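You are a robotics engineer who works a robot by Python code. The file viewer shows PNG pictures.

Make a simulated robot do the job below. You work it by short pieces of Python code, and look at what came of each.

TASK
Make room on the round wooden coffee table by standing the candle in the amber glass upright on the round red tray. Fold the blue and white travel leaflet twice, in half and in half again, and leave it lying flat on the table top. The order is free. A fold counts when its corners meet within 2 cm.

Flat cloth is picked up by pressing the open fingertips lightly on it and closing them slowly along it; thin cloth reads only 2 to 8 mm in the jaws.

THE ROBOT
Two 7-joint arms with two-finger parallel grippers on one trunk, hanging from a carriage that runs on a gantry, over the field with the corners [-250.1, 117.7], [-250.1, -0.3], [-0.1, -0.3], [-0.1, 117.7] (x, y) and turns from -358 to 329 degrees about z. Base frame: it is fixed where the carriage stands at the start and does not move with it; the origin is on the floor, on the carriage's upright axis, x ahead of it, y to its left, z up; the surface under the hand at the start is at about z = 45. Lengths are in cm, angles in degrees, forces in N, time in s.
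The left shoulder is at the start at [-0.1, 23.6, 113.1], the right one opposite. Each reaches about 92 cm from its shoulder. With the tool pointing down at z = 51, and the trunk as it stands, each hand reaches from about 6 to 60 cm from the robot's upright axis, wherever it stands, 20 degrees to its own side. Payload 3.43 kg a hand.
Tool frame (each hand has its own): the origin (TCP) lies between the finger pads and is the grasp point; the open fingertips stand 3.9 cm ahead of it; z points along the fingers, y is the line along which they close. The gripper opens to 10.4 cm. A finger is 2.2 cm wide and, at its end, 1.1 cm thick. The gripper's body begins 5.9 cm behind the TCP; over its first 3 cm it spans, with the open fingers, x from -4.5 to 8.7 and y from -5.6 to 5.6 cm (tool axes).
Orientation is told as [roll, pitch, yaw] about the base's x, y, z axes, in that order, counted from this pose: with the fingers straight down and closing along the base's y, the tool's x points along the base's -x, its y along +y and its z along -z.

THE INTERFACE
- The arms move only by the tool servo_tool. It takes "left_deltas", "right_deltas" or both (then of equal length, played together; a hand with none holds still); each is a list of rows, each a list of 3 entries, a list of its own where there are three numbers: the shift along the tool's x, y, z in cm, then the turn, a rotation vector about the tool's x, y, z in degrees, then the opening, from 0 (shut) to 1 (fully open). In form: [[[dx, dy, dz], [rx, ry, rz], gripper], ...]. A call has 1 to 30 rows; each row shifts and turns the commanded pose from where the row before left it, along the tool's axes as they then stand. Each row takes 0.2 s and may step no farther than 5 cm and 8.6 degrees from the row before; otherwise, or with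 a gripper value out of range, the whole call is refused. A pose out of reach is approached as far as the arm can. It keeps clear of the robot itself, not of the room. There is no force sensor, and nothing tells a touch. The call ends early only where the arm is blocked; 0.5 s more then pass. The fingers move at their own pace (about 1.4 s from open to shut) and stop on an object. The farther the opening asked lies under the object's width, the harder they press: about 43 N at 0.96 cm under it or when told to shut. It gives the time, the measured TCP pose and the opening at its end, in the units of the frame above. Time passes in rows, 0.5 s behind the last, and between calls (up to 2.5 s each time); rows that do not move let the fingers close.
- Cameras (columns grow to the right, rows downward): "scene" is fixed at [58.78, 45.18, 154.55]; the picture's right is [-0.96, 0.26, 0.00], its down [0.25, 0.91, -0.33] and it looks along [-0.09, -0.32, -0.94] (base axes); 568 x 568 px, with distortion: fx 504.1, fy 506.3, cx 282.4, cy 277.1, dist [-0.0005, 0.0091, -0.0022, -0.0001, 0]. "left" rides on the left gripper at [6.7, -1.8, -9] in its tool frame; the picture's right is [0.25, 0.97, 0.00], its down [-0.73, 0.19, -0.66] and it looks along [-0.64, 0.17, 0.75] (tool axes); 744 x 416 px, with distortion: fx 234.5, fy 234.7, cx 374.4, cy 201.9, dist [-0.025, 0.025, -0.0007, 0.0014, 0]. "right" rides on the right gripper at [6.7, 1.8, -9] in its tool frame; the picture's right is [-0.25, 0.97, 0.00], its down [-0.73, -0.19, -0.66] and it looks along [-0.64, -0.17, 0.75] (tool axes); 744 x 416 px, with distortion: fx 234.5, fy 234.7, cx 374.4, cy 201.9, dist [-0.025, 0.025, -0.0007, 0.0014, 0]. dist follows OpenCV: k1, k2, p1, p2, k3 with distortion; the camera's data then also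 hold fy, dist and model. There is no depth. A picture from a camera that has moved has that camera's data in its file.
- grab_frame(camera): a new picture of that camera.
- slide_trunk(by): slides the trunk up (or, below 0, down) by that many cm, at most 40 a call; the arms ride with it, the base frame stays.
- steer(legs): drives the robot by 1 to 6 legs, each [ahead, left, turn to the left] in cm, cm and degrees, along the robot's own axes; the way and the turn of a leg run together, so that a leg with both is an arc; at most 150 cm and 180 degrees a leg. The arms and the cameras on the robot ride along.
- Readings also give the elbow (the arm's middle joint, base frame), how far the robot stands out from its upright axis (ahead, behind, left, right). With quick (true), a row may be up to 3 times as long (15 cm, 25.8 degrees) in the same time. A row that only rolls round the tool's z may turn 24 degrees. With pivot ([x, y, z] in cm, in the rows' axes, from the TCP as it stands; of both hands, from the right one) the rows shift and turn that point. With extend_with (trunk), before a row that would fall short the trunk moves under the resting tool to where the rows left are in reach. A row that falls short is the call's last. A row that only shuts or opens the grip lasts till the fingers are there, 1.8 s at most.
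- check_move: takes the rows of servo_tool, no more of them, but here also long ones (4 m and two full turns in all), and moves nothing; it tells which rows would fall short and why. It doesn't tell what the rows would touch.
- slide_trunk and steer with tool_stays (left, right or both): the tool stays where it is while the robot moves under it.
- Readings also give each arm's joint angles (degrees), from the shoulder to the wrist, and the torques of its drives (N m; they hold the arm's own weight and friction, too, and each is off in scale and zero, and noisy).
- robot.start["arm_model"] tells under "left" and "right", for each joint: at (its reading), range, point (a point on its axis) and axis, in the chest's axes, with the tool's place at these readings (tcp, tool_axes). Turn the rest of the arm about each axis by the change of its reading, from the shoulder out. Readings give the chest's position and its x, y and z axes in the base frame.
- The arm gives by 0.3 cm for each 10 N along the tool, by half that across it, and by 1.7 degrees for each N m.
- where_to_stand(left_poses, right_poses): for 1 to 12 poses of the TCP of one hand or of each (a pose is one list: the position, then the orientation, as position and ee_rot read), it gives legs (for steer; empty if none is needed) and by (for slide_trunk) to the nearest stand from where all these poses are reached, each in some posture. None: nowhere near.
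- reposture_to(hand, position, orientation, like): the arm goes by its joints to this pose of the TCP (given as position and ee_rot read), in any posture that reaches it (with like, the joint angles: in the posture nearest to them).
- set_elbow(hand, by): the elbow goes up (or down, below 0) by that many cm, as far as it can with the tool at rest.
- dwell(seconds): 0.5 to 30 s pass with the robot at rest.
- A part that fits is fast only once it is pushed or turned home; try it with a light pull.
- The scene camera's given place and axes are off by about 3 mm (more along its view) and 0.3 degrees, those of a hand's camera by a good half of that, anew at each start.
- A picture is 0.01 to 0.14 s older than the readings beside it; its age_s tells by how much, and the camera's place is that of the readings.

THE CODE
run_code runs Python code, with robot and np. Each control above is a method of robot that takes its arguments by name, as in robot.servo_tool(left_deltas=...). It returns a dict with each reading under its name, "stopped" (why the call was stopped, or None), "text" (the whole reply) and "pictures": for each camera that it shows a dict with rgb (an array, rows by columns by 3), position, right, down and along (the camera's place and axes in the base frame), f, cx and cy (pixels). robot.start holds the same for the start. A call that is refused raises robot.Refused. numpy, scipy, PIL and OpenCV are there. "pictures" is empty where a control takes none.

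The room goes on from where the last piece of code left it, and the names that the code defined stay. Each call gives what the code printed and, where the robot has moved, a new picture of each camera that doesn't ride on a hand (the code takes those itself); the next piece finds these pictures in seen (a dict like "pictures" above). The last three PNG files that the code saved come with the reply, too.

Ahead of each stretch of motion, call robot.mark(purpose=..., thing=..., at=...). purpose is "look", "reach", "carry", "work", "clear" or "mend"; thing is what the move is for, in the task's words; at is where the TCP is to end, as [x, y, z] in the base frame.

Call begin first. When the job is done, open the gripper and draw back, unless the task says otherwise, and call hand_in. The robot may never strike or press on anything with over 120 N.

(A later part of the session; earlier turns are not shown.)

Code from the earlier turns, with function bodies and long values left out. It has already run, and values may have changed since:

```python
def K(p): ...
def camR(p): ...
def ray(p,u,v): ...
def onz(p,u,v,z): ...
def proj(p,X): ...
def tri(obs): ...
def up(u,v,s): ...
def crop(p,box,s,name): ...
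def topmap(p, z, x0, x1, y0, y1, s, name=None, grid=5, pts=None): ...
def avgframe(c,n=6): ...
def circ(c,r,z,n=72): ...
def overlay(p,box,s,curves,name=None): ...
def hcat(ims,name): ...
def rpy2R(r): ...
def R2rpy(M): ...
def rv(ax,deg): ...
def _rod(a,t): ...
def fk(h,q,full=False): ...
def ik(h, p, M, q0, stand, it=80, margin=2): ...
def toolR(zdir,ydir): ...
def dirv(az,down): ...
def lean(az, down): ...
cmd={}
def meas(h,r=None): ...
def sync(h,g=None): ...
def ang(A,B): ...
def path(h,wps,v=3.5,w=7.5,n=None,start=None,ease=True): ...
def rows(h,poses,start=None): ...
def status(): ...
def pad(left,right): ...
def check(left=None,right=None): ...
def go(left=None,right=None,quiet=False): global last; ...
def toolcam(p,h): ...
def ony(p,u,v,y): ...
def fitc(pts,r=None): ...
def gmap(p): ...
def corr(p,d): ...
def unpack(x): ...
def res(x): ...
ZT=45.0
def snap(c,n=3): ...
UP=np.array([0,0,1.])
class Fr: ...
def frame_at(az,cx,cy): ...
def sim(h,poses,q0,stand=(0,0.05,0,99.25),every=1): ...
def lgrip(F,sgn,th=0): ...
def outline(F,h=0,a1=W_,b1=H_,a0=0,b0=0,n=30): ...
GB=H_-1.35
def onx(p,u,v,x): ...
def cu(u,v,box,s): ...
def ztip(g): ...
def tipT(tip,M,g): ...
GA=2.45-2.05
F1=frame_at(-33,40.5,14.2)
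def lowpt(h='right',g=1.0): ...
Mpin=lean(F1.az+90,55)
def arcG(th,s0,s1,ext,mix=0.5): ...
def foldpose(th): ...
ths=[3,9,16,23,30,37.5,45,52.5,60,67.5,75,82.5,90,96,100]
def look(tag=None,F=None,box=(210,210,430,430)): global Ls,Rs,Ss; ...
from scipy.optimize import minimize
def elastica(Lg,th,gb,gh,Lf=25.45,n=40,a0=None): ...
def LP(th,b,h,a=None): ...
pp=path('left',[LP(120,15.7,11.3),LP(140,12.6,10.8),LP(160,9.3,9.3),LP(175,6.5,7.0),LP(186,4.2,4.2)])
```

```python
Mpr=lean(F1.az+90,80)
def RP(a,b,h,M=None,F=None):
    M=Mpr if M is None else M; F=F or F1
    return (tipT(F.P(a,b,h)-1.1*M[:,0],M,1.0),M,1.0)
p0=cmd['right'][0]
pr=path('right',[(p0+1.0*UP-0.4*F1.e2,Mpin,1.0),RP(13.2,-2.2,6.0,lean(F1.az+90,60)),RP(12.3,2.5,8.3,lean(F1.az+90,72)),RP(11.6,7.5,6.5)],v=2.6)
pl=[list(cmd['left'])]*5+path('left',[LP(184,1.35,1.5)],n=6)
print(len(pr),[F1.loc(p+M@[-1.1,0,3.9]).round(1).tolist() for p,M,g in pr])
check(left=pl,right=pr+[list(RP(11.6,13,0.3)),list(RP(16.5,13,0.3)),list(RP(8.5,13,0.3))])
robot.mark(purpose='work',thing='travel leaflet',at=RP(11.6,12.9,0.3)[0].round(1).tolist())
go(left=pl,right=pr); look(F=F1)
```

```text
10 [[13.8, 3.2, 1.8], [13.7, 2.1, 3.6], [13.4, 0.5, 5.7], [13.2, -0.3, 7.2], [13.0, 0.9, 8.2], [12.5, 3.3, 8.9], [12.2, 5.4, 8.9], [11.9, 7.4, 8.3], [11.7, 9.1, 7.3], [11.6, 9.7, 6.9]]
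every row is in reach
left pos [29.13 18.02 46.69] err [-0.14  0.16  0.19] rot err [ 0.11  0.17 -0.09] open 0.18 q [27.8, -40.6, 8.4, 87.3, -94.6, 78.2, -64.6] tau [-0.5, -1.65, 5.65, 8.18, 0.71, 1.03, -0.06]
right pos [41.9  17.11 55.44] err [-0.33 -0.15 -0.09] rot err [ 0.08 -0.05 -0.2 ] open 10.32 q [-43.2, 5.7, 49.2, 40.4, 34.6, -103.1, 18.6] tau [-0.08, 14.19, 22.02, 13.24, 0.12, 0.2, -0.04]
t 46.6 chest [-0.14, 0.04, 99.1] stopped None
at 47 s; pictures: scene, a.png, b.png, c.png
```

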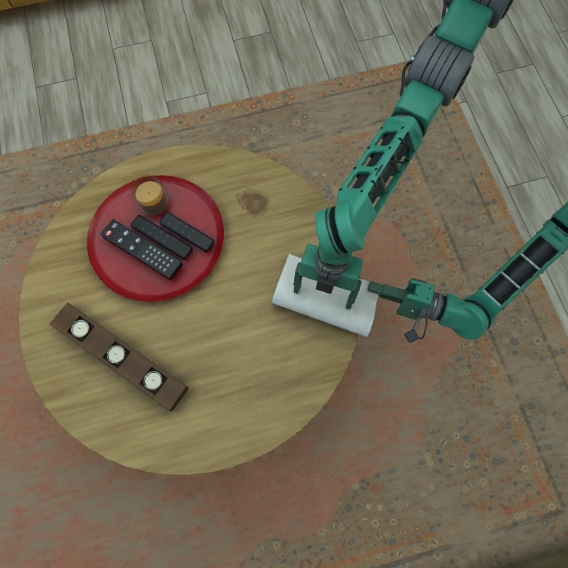

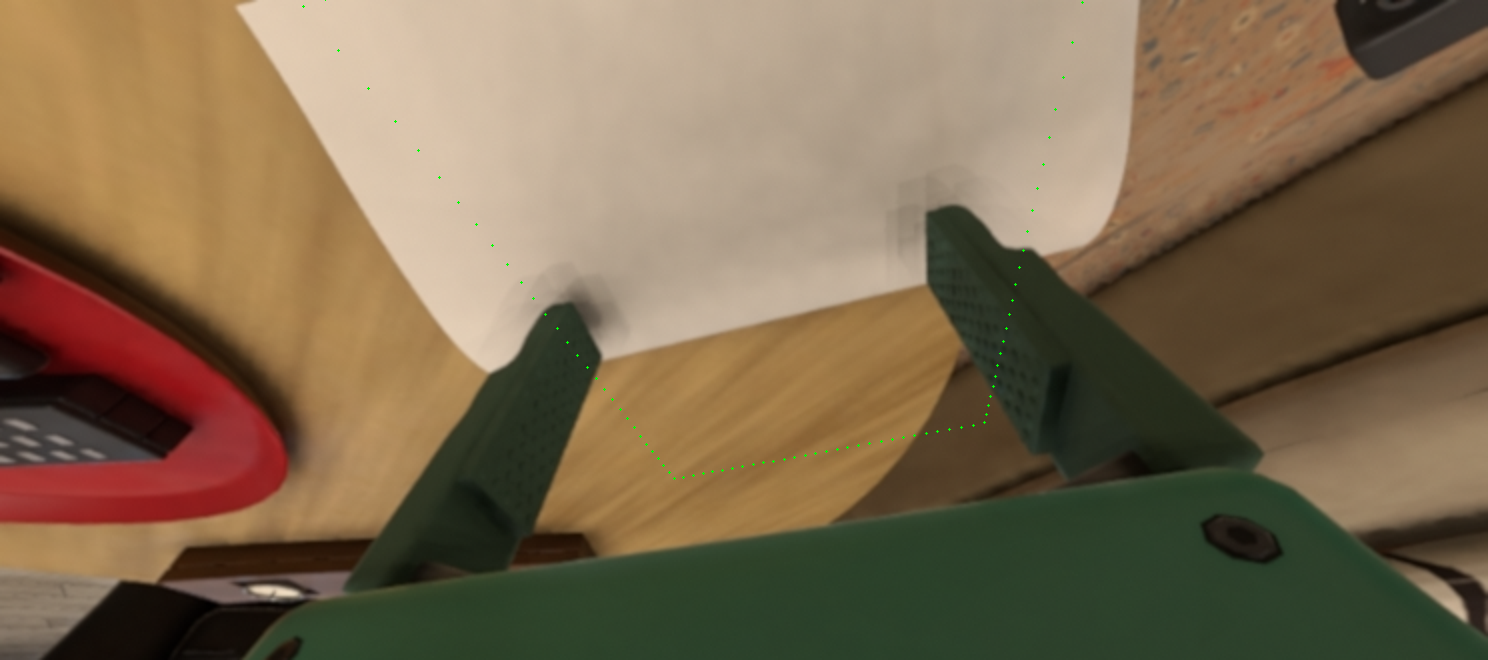

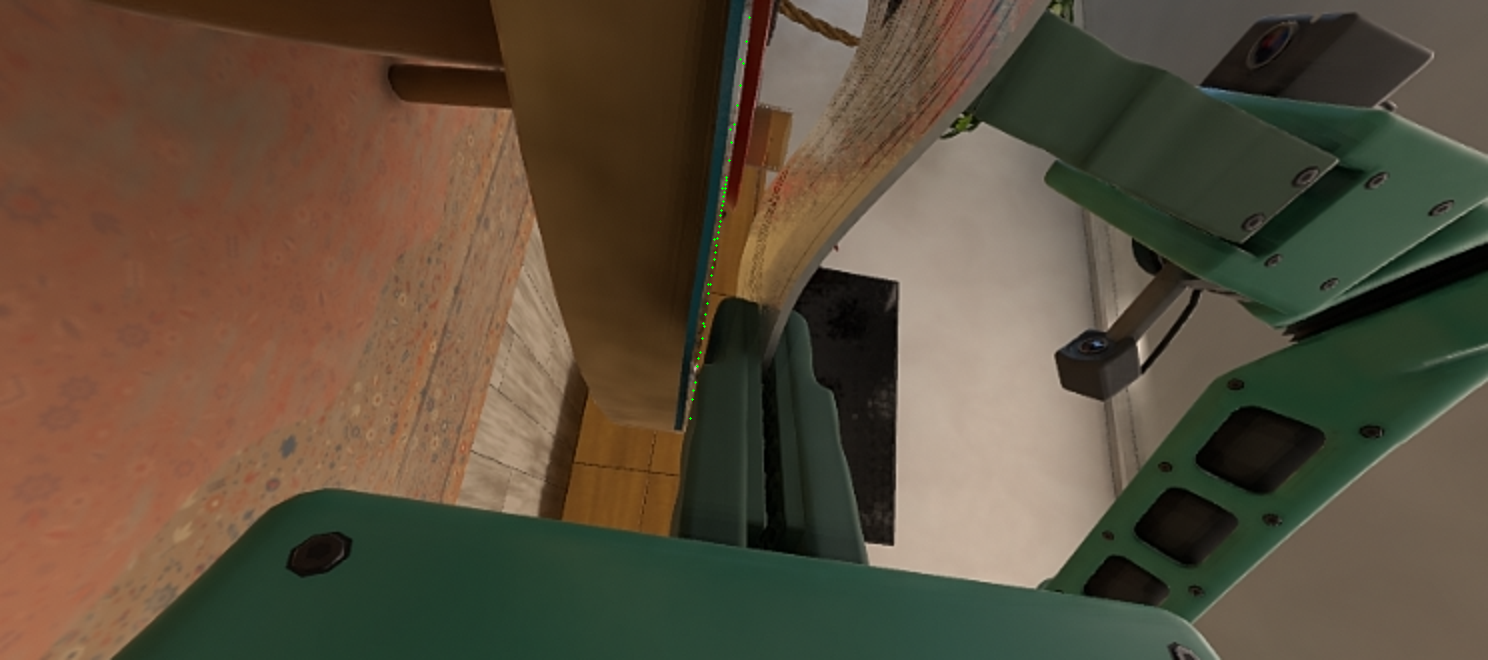

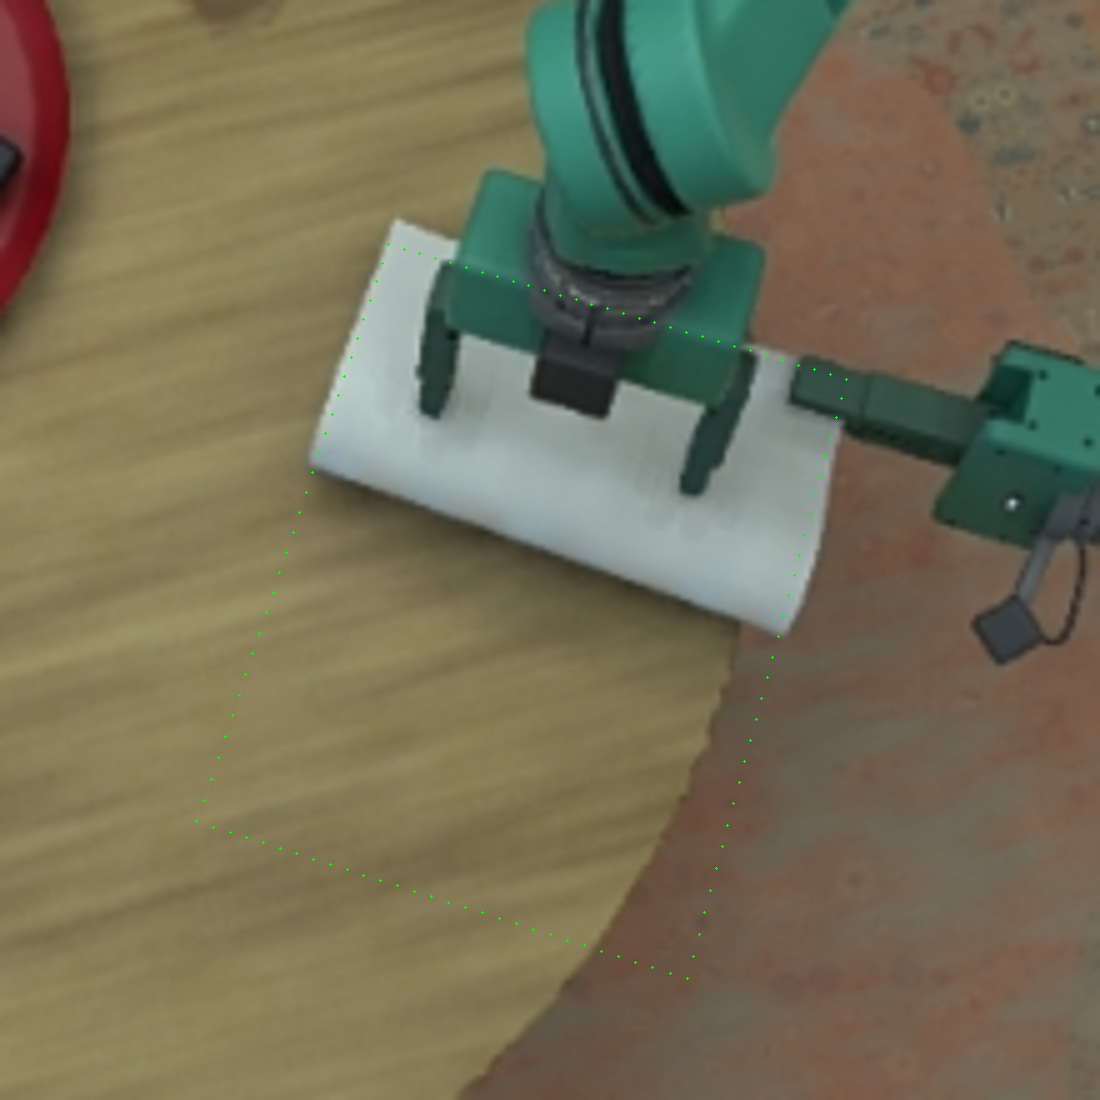

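```python
bS=(210,210,430,430)
X,e=tri([(Rs,*up(238,5,2)),(Ss,*cu(397,219,bS,5))]); print('C',F1.loc(X),e)
def onplane(p,u,v,P0,n):
    o,d=ray(p,u,v); return o+d*((P0-o)@n)/(d@n)
print('A on e1=0',F1.loc(onplane(Ls,*up(682,430,2),F1.A,F1.e1)))
for uv in[(770,355),(800,285),(850,220),(950,120),(1040,10)]: print('top edge',F1.loc(onplane(Ls,*up(*uv,2),F1.A,F1.e1)))
for uv in[(312,465),(550,553),(786,635)]: print('nose',F1.loc(onz(Ss,*cu(*uv,bS,5),ZT+2)))
overlay(Ls,(300,0,440,240),6,[outline(F1,0.1)],'b.png')
overlay(Rs,(80,0,200,60),8,[],'a.png')
```

```text
C [21.65 -0.36  2.58] [0.02, 0.02]
A on e1=0 [-0.   -0.47 -0.06]
top edge [-0.    2.33  1.74]
top edge [0.   4.17 1.98]
top edge [0.   5.65 2.58]
top edge [-0.    7.52  3.68]
top edge [-0.    9.02  4.32]
nose [21.87 11.72  2.  ]
nose [10.65 12.4   2.  ]
nose [-0.16 12.84  2.  ]
at 47 s; pictures: b.png, a.png
```

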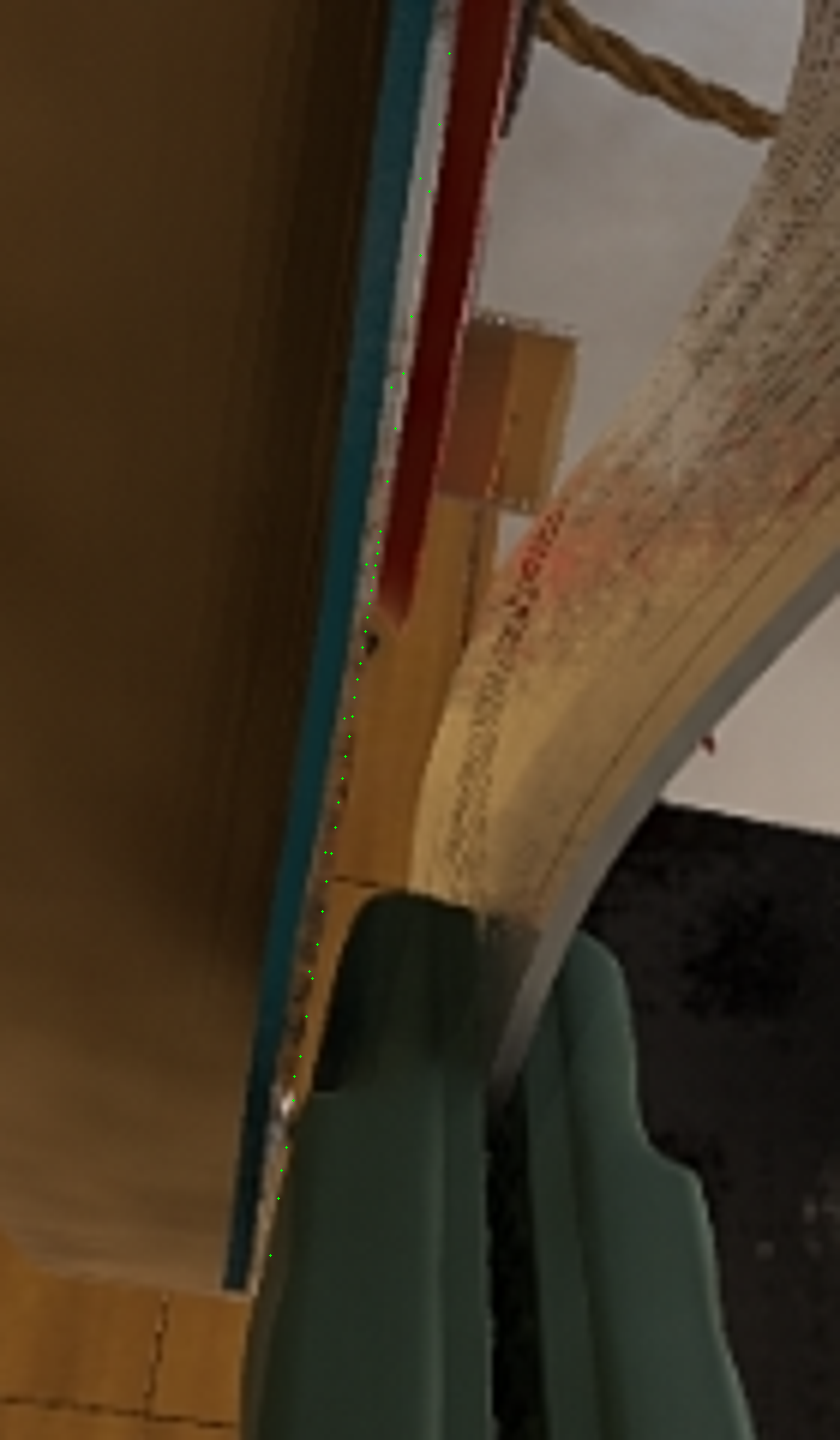

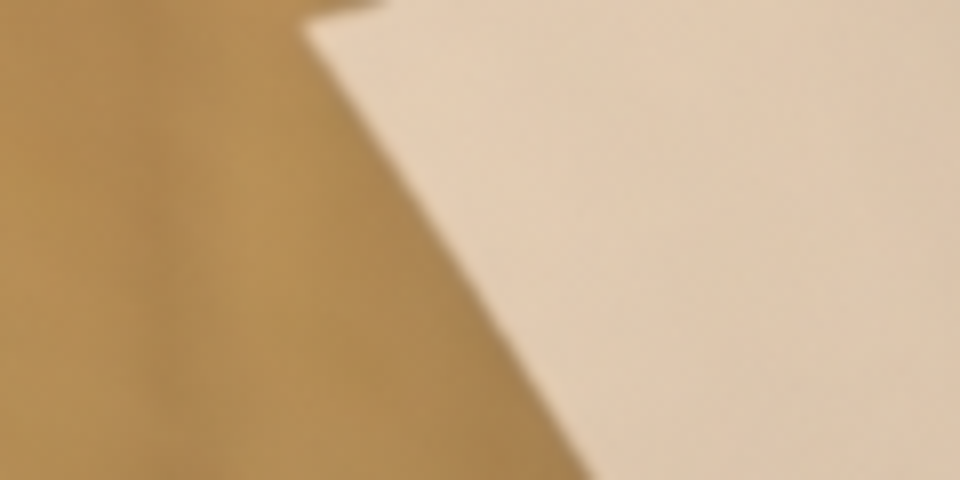

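```python
pr=path('right',[RP(11.6,9.2,4.0),RP(11.6,10.9,2.3),RP(11.6,12.0,1.4)],v=1.3)
go(right=pr); print([F1.loc(x) for x in lowpt()]); look(F=F1)
```

```text
left pos [29.11 18.   46.68] err [-0.16  0.14  0.18] rot err [ 0.11  0.17 -0.09] open 0.18 q [27.8, -40.6, 8.4, 87.3, -94.6, 78.2, -64.6] tau [-0.65, -1.05, 6.22, 7.87, 0.74, 1.11, -0.02]
right pos [44.63 21.05 50.36] err [-0.06  0.01 -0.07] rot err [ 0.08 -0.05 -0.2 ] open 10.32 q [-44.1, 24.7, 32.3, 27.4, 28.4, -88.7, 12.9] tau [0.05, 17.11, 21.44, 12.53, 0.09, 0.14, 0.04]
t 49.4 chest [-0.15, 0.03, 99.1] stopped None
[array([17.25, 14.14,  1.71]), array([ 5.85, 14.17,  1.71]), array([17.24, 11.97,  1.33]), array([ 5.84, 12.01,  1.33])]
at 49 s; pictures: scene, a.png, b.png, c.png
```

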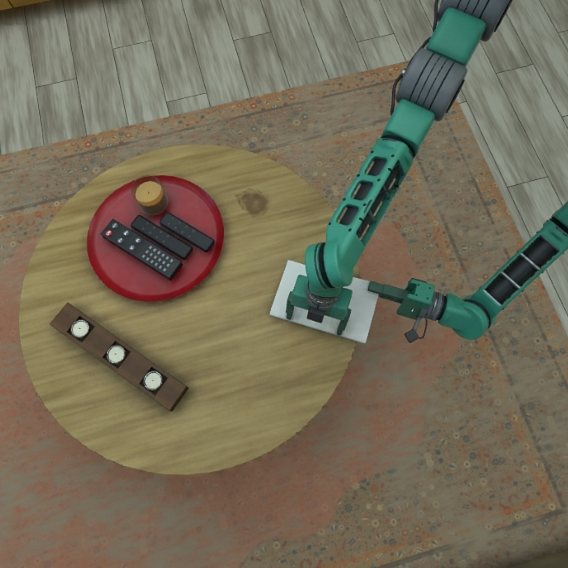

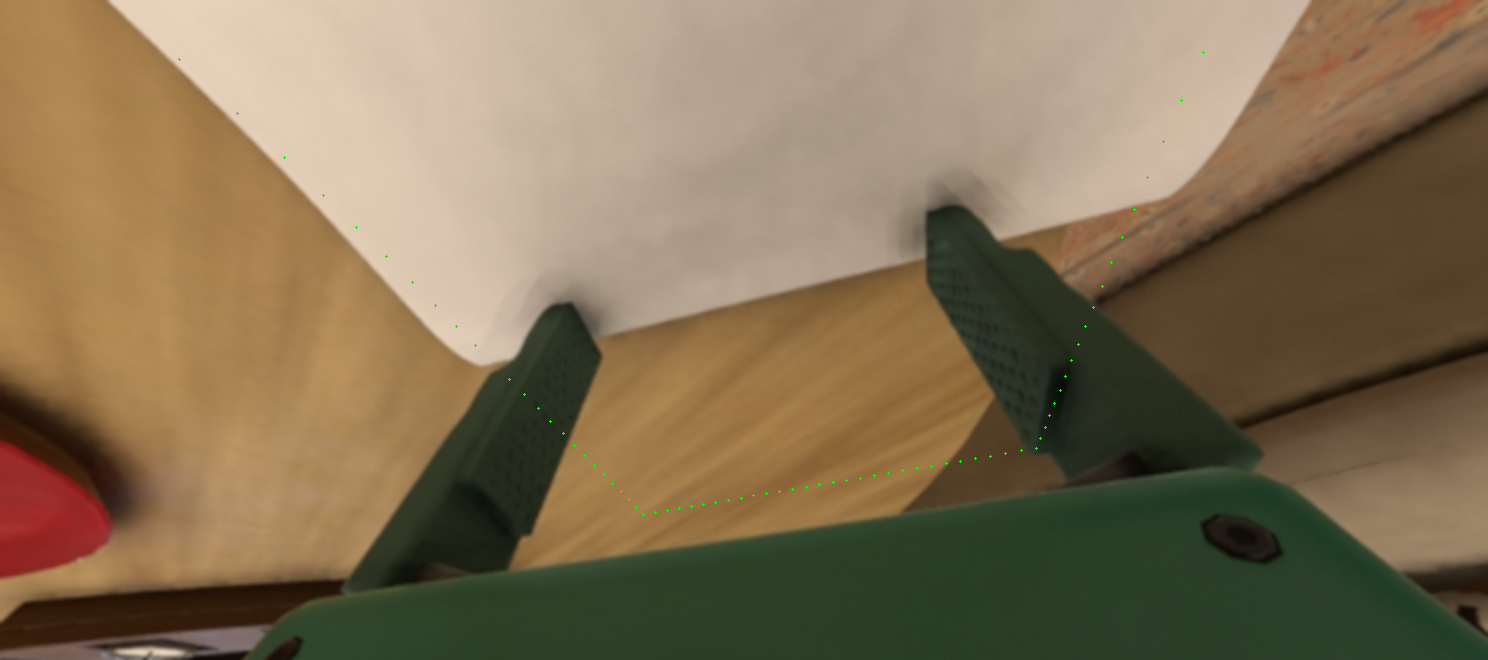

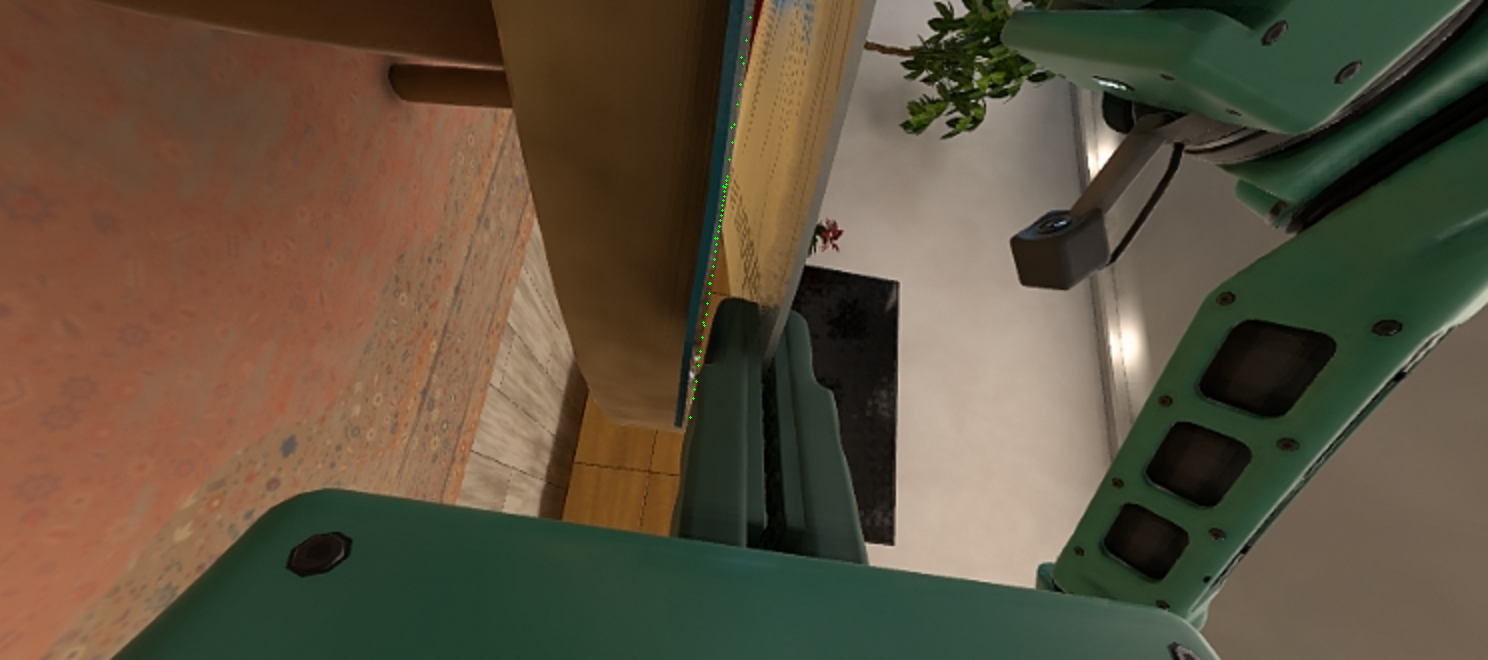

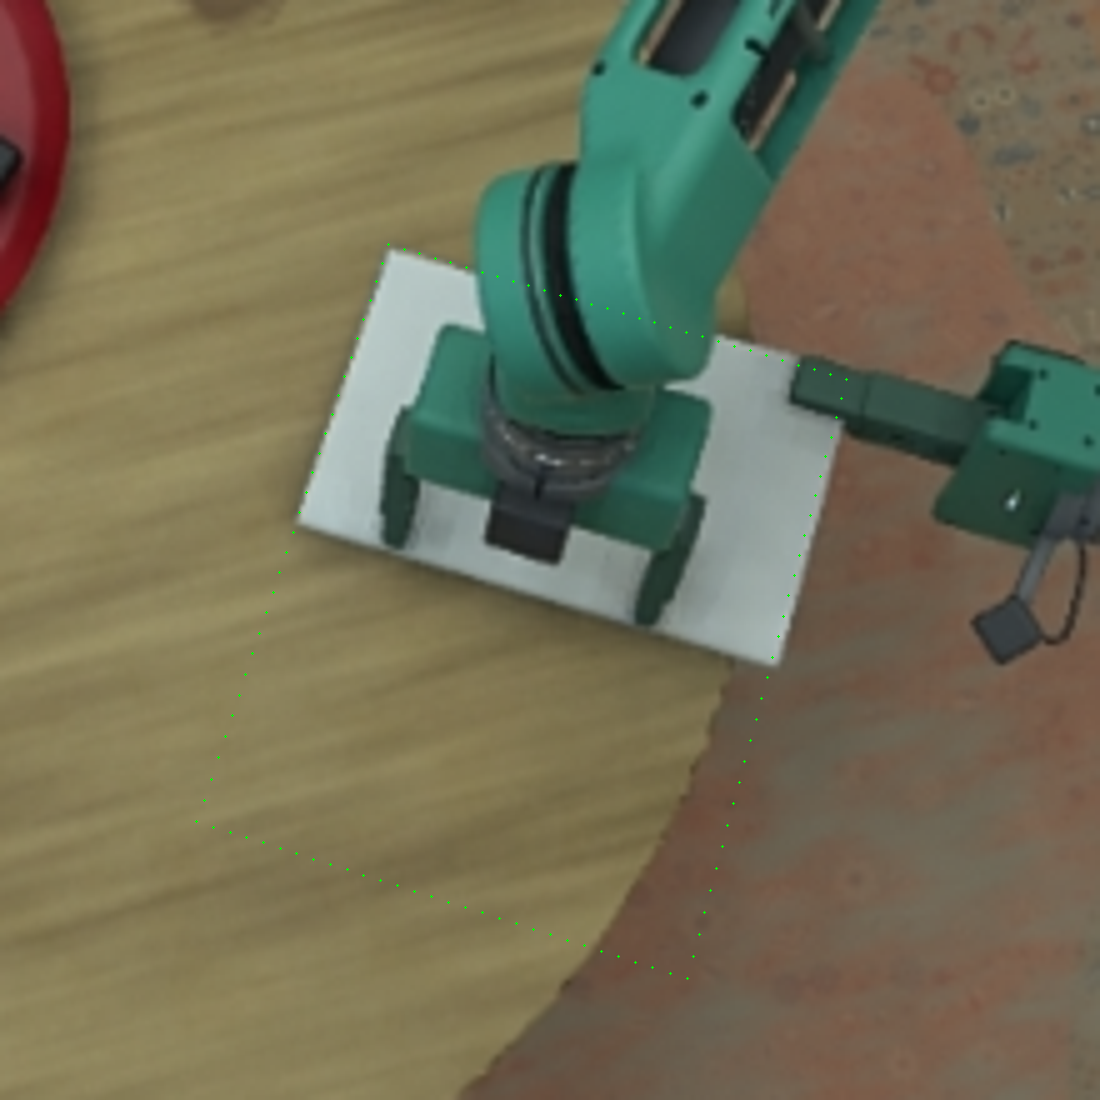

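```python
pr=path('right',[RP(11.6,12.7,0.8),RP(11.6,12.95,0.0)],n=5)
go(right=pr); print([F1.loc(x) for x in lowpt()]); look(F=F1)
```

```text
left pos [29.17 18.01 46.7 ] err [-0.1   0.15  0.2 ] rot err [0.11 0.17 0.01] open 0.18 q [27.7, -40.6, 8.4, 87.3, -94.4, 78.1, -64.6] tau [-1.21, -1.59, 5.51, 7.38, 0.66, 1.08, -0.09]
right pos [45.15 21.87 49.05] err [-0.05  0.04  0.02] rot err [ 0.03 -0.14 -0.12] open 10.32 q [-44.4, 30.2, 27.1, 24.1, 26.9, -85.0, 11.6] tau [0.0, 15.85, 18.33, 10.57, 0.01, 0.82, -0.11]
t 50.7 chest [-0.14, 0.01, 99.11] stopped None
[array([17.25, 15.11,  0.41]), array([ 5.85, 15.14,  0.39]), array([17.24, 12.95,  0.03]), array([ 5.84, 12.97,  0.01])]
at 51 s; pictures: scene, a.png, b.png, c.png
```

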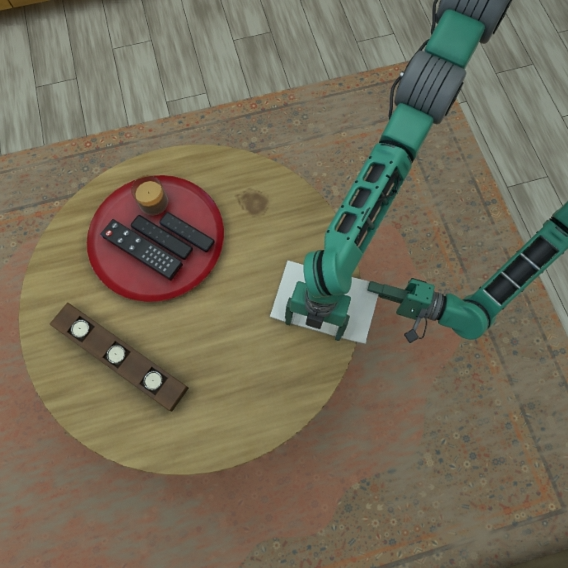

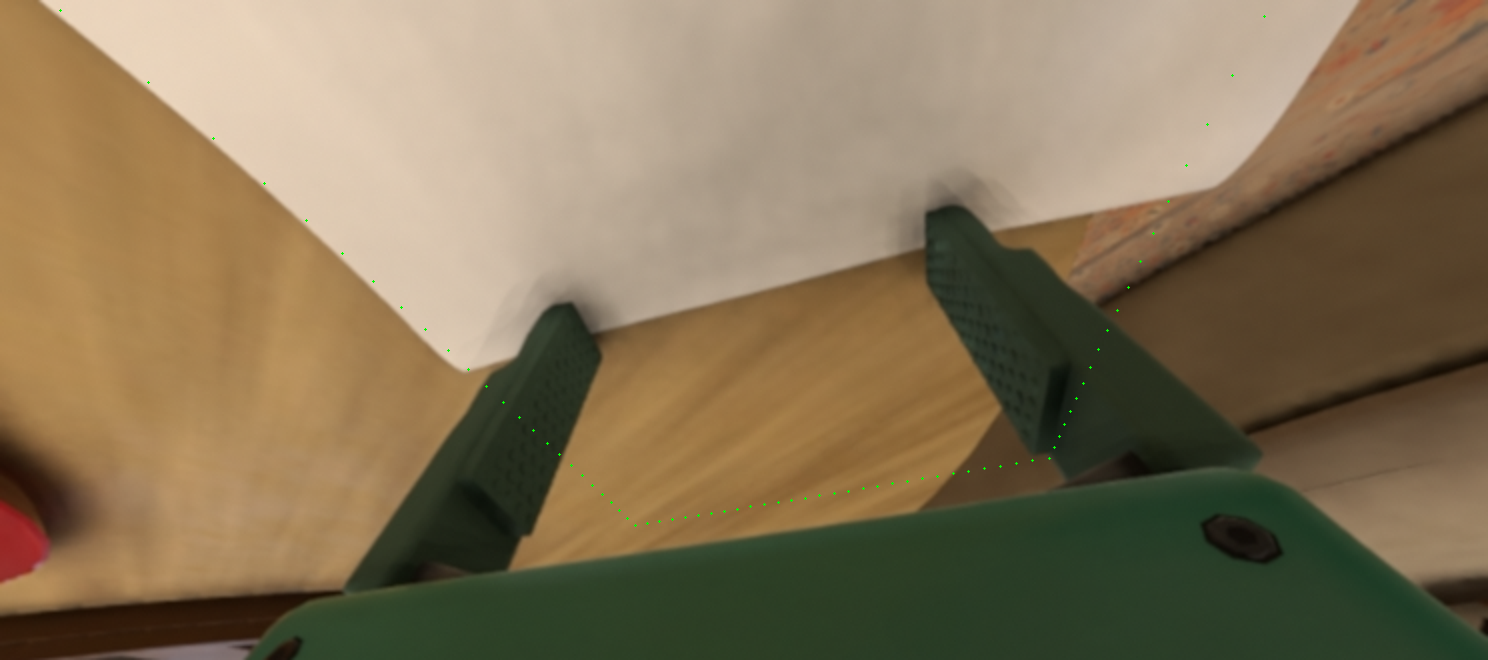

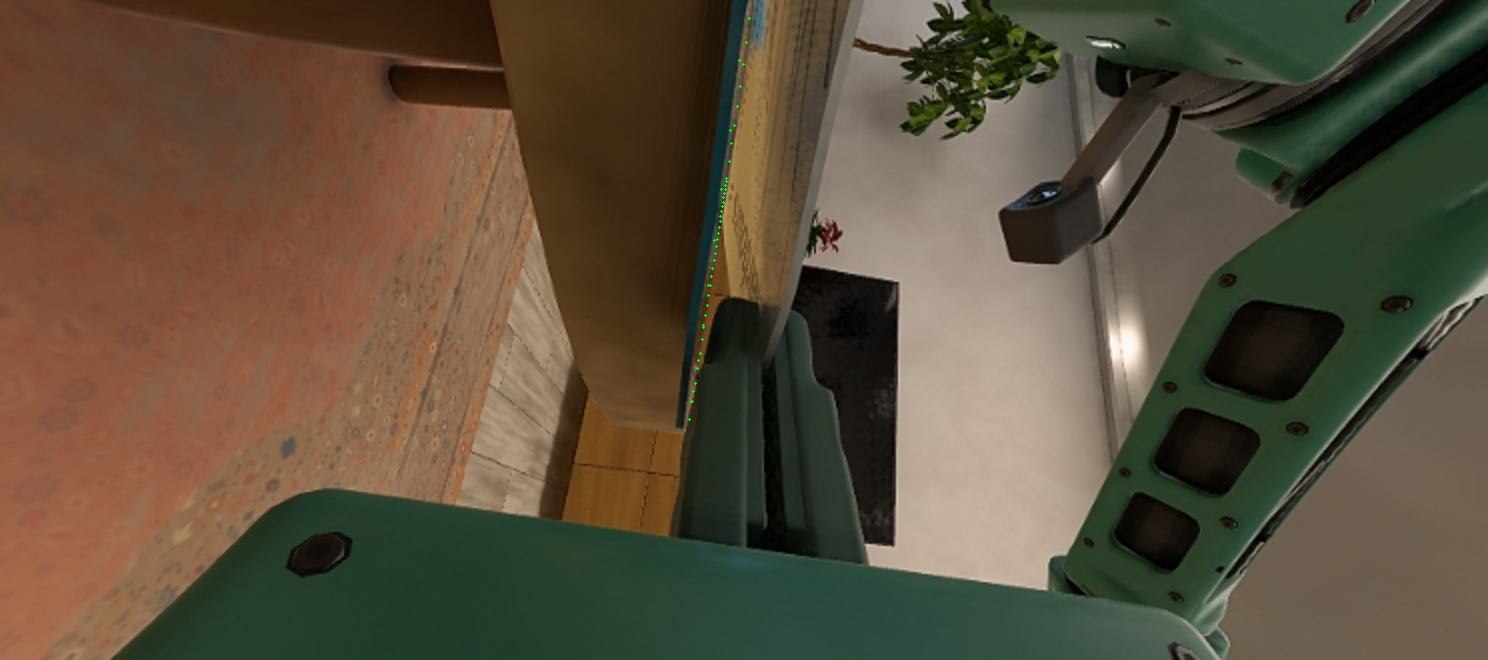

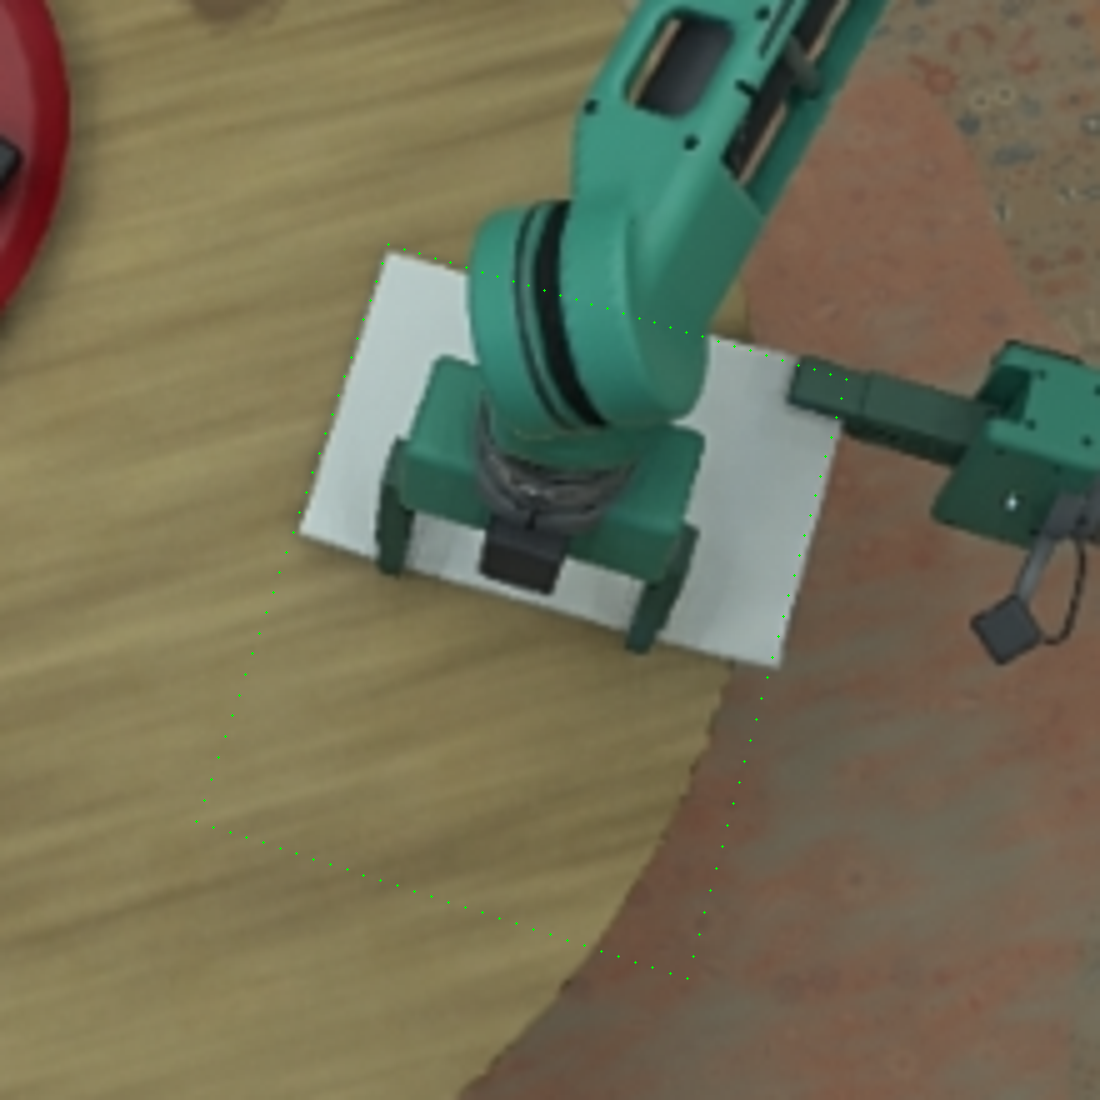

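```python
go(right=path('right',[RP(11.6,12.95,-0.3)],n=2)); print([F1.loc(x) for x in lowpt()])
pr=path('right',[RP(11.3,12.9,1.4),RP(9.0,12.8,2.0)],n=5)
go(right=pr); look(F=F1)
```

```text
left pos [29.32 18.02 46.63] err [0.05 0.16 0.13] rot err [0.11 0.17 0.31] open 0.18 q [27.7, -40.5, 8.4, 87.3, -94.3, 78.0, -64.6] tau [-1.39, -1.98, 5.0, 7.05, 0.51, 1.31, -0.11]
right pos [45.26 22.   49.18] err [0.06 0.17 0.45] rot err [-0.08  0.05  0.1 ] open 10.3 q [-44.4, 31.0, 26.6, 23.6, 26.8, -84.9, 11.4] tau [-0.12, 14.28, 15.19, 7.89, -0.04, 1.35, 0.03]
t 51.4 chest [-0.14, -0.01, 99.11] stopped None
[array([17.25, 15.29,  0.53]), array([ 5.85, 15.27,  0.53]), array([17.26, 13.12,  0.15]), array([ 5.86, 13.1 ,  0.15])]
left pos [29.06 17.96 46.55] err [-0.21  0.1   0.05] rot err [-0.    0.36 -0.08] open 0.18 q [27.8, -40.6, 8.4, 87.3, -94.6, 78.2, -64.6] tau [-0.75, -1.09, 6.24, 8.04, 0.88, 0.97, -0.06]
right pos [42.86 23.2  50.76] err [-0.08  0.08 -0.27] rot err [ 0.08 -0.05 -0.1 ] open 10.34 q [-46.8, 25.4, 32.7, 26.6, 28.0, -89.1, 15.8] tau [-0.27, 17.71, 21.68, 12.47, 0.08, -0.03, -0.04]
t 52.7 chest [-0.19, 0.03, 99.1] stopped None
at 53 s; pictures: scene, a.png, b.png, c.png
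```

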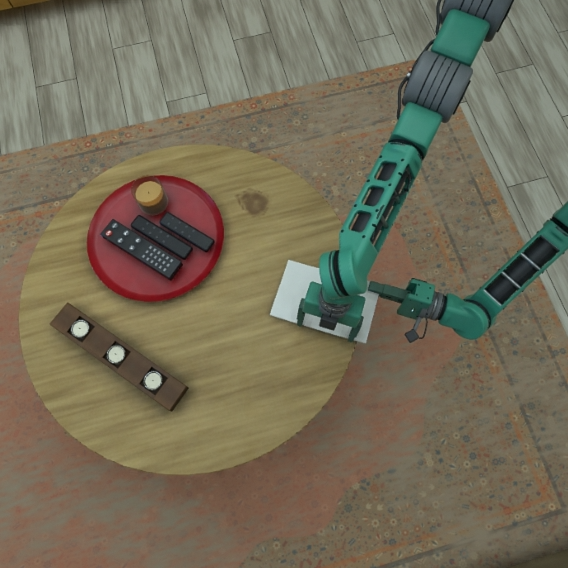

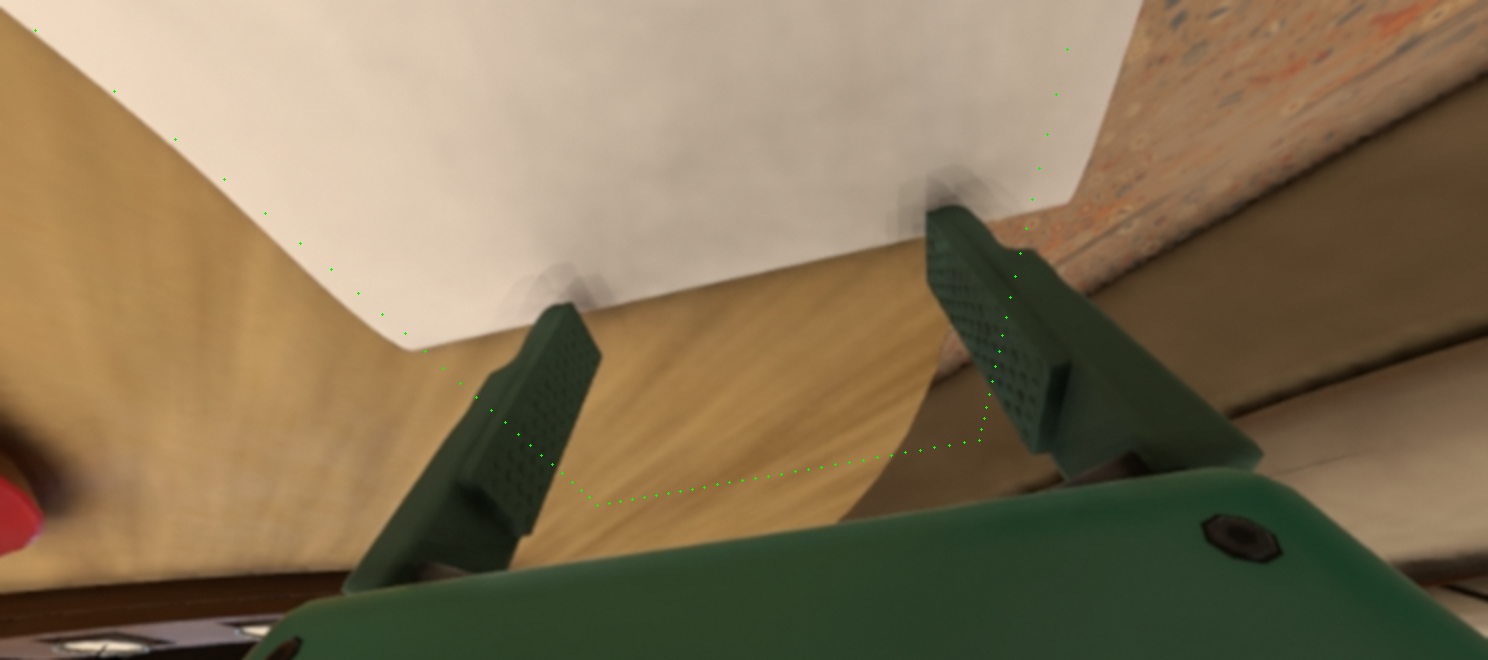

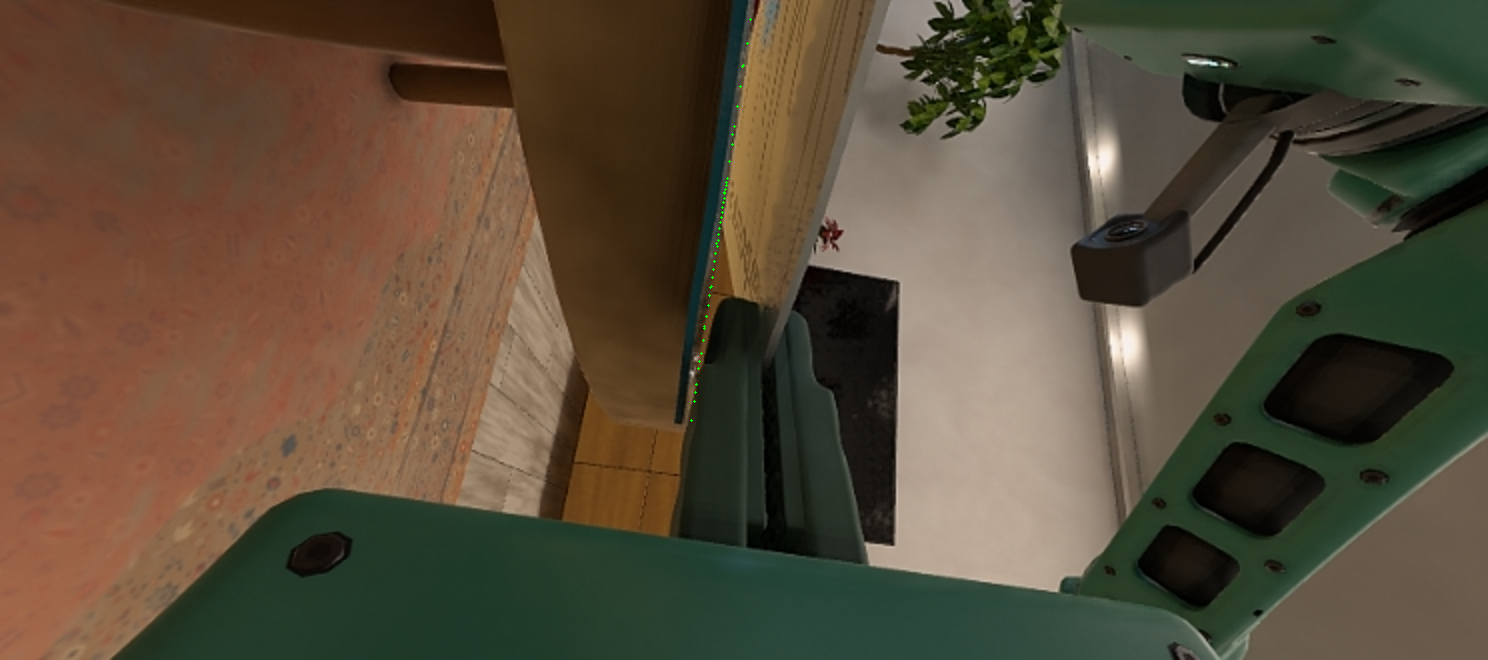

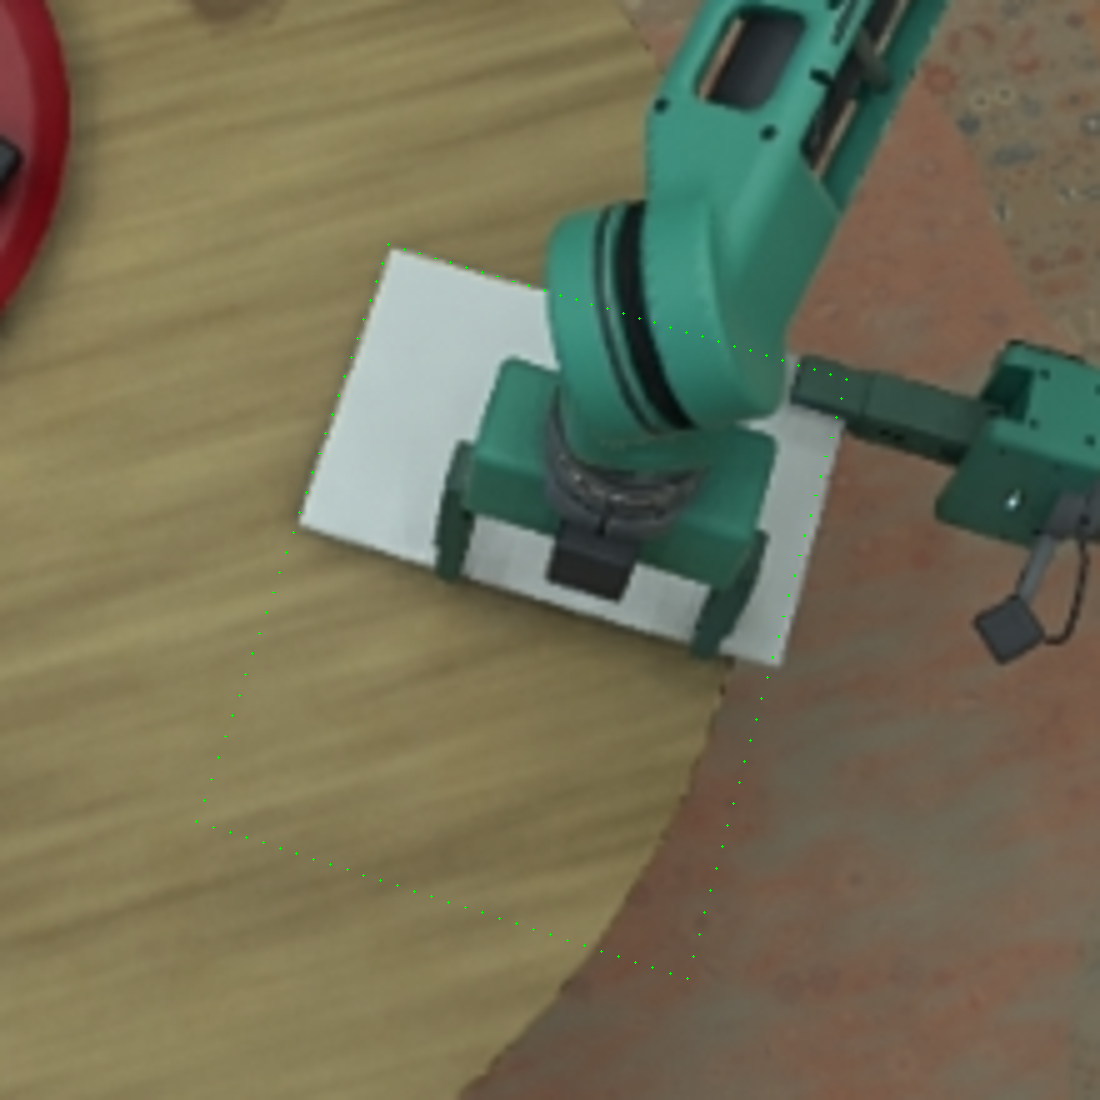

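```python
def stamp(a,b,F=None,M=None,h=-0.3,start=None,via=None):
    s=start or cmd['right']
    w=([RP(*via,M=M,F=F)] if via else [])+[RP(a,b,1.0,M,F)]
    p1=path('right',w,v=2.5,start=s,ease=False)
    p2=[list(RP(a,b,0.3,M,F)),list(RP(a,b,h+0.1,M,F)),list(RP(a,b,h,M,F)),list(RP(a,b,h,M,F))]
    return p1+p2
pr=stamp(8.5,13.0)
pr+=[list(RP(8.5,13.0,0.9))]
pr+=stamp(15.3,13.0,start=pr[-1],via=(11.5,13.0,2.0))
go(right=pr); print([F1.loc(x) for x in lowpt()]); look(F=F1)
```

```text
left pos [29.28 17.94 46.47] err [ 0.01  0.08 -0.03] rot err [0.11 0.17 0.01] open 0.18 q [27.8, -40.5, 8.4, 87.3, -94.5, 78.2, -64.6] tau [-0.85, -1.57, 5.41, 7.32, 0.65, 1.1, -0.07]
right pos [48.37 19.96 49.22] err [0.04 0.1  0.49] rot err [ 0.08 -0.05  0.  ] open 10.34 q [-41.0, 35.4, 23.1, 21.1, 26.8, -82.9, 7.1] tau [1.01, 15.1, 16.3, 8.47, -0.17, 0.6, -0.02]
t 55.3 chest [-0.15, 0.01, 99.11] stopped None
[array([20.98, 15.28,  0.57]), array([ 9.58, 15.28,  0.57]), array([20.98, 13.11,  0.19]), array([ 9.58, 13.11,  0.19])]
at 55 s; pictures: scene, a.png, b.png, c.png
```

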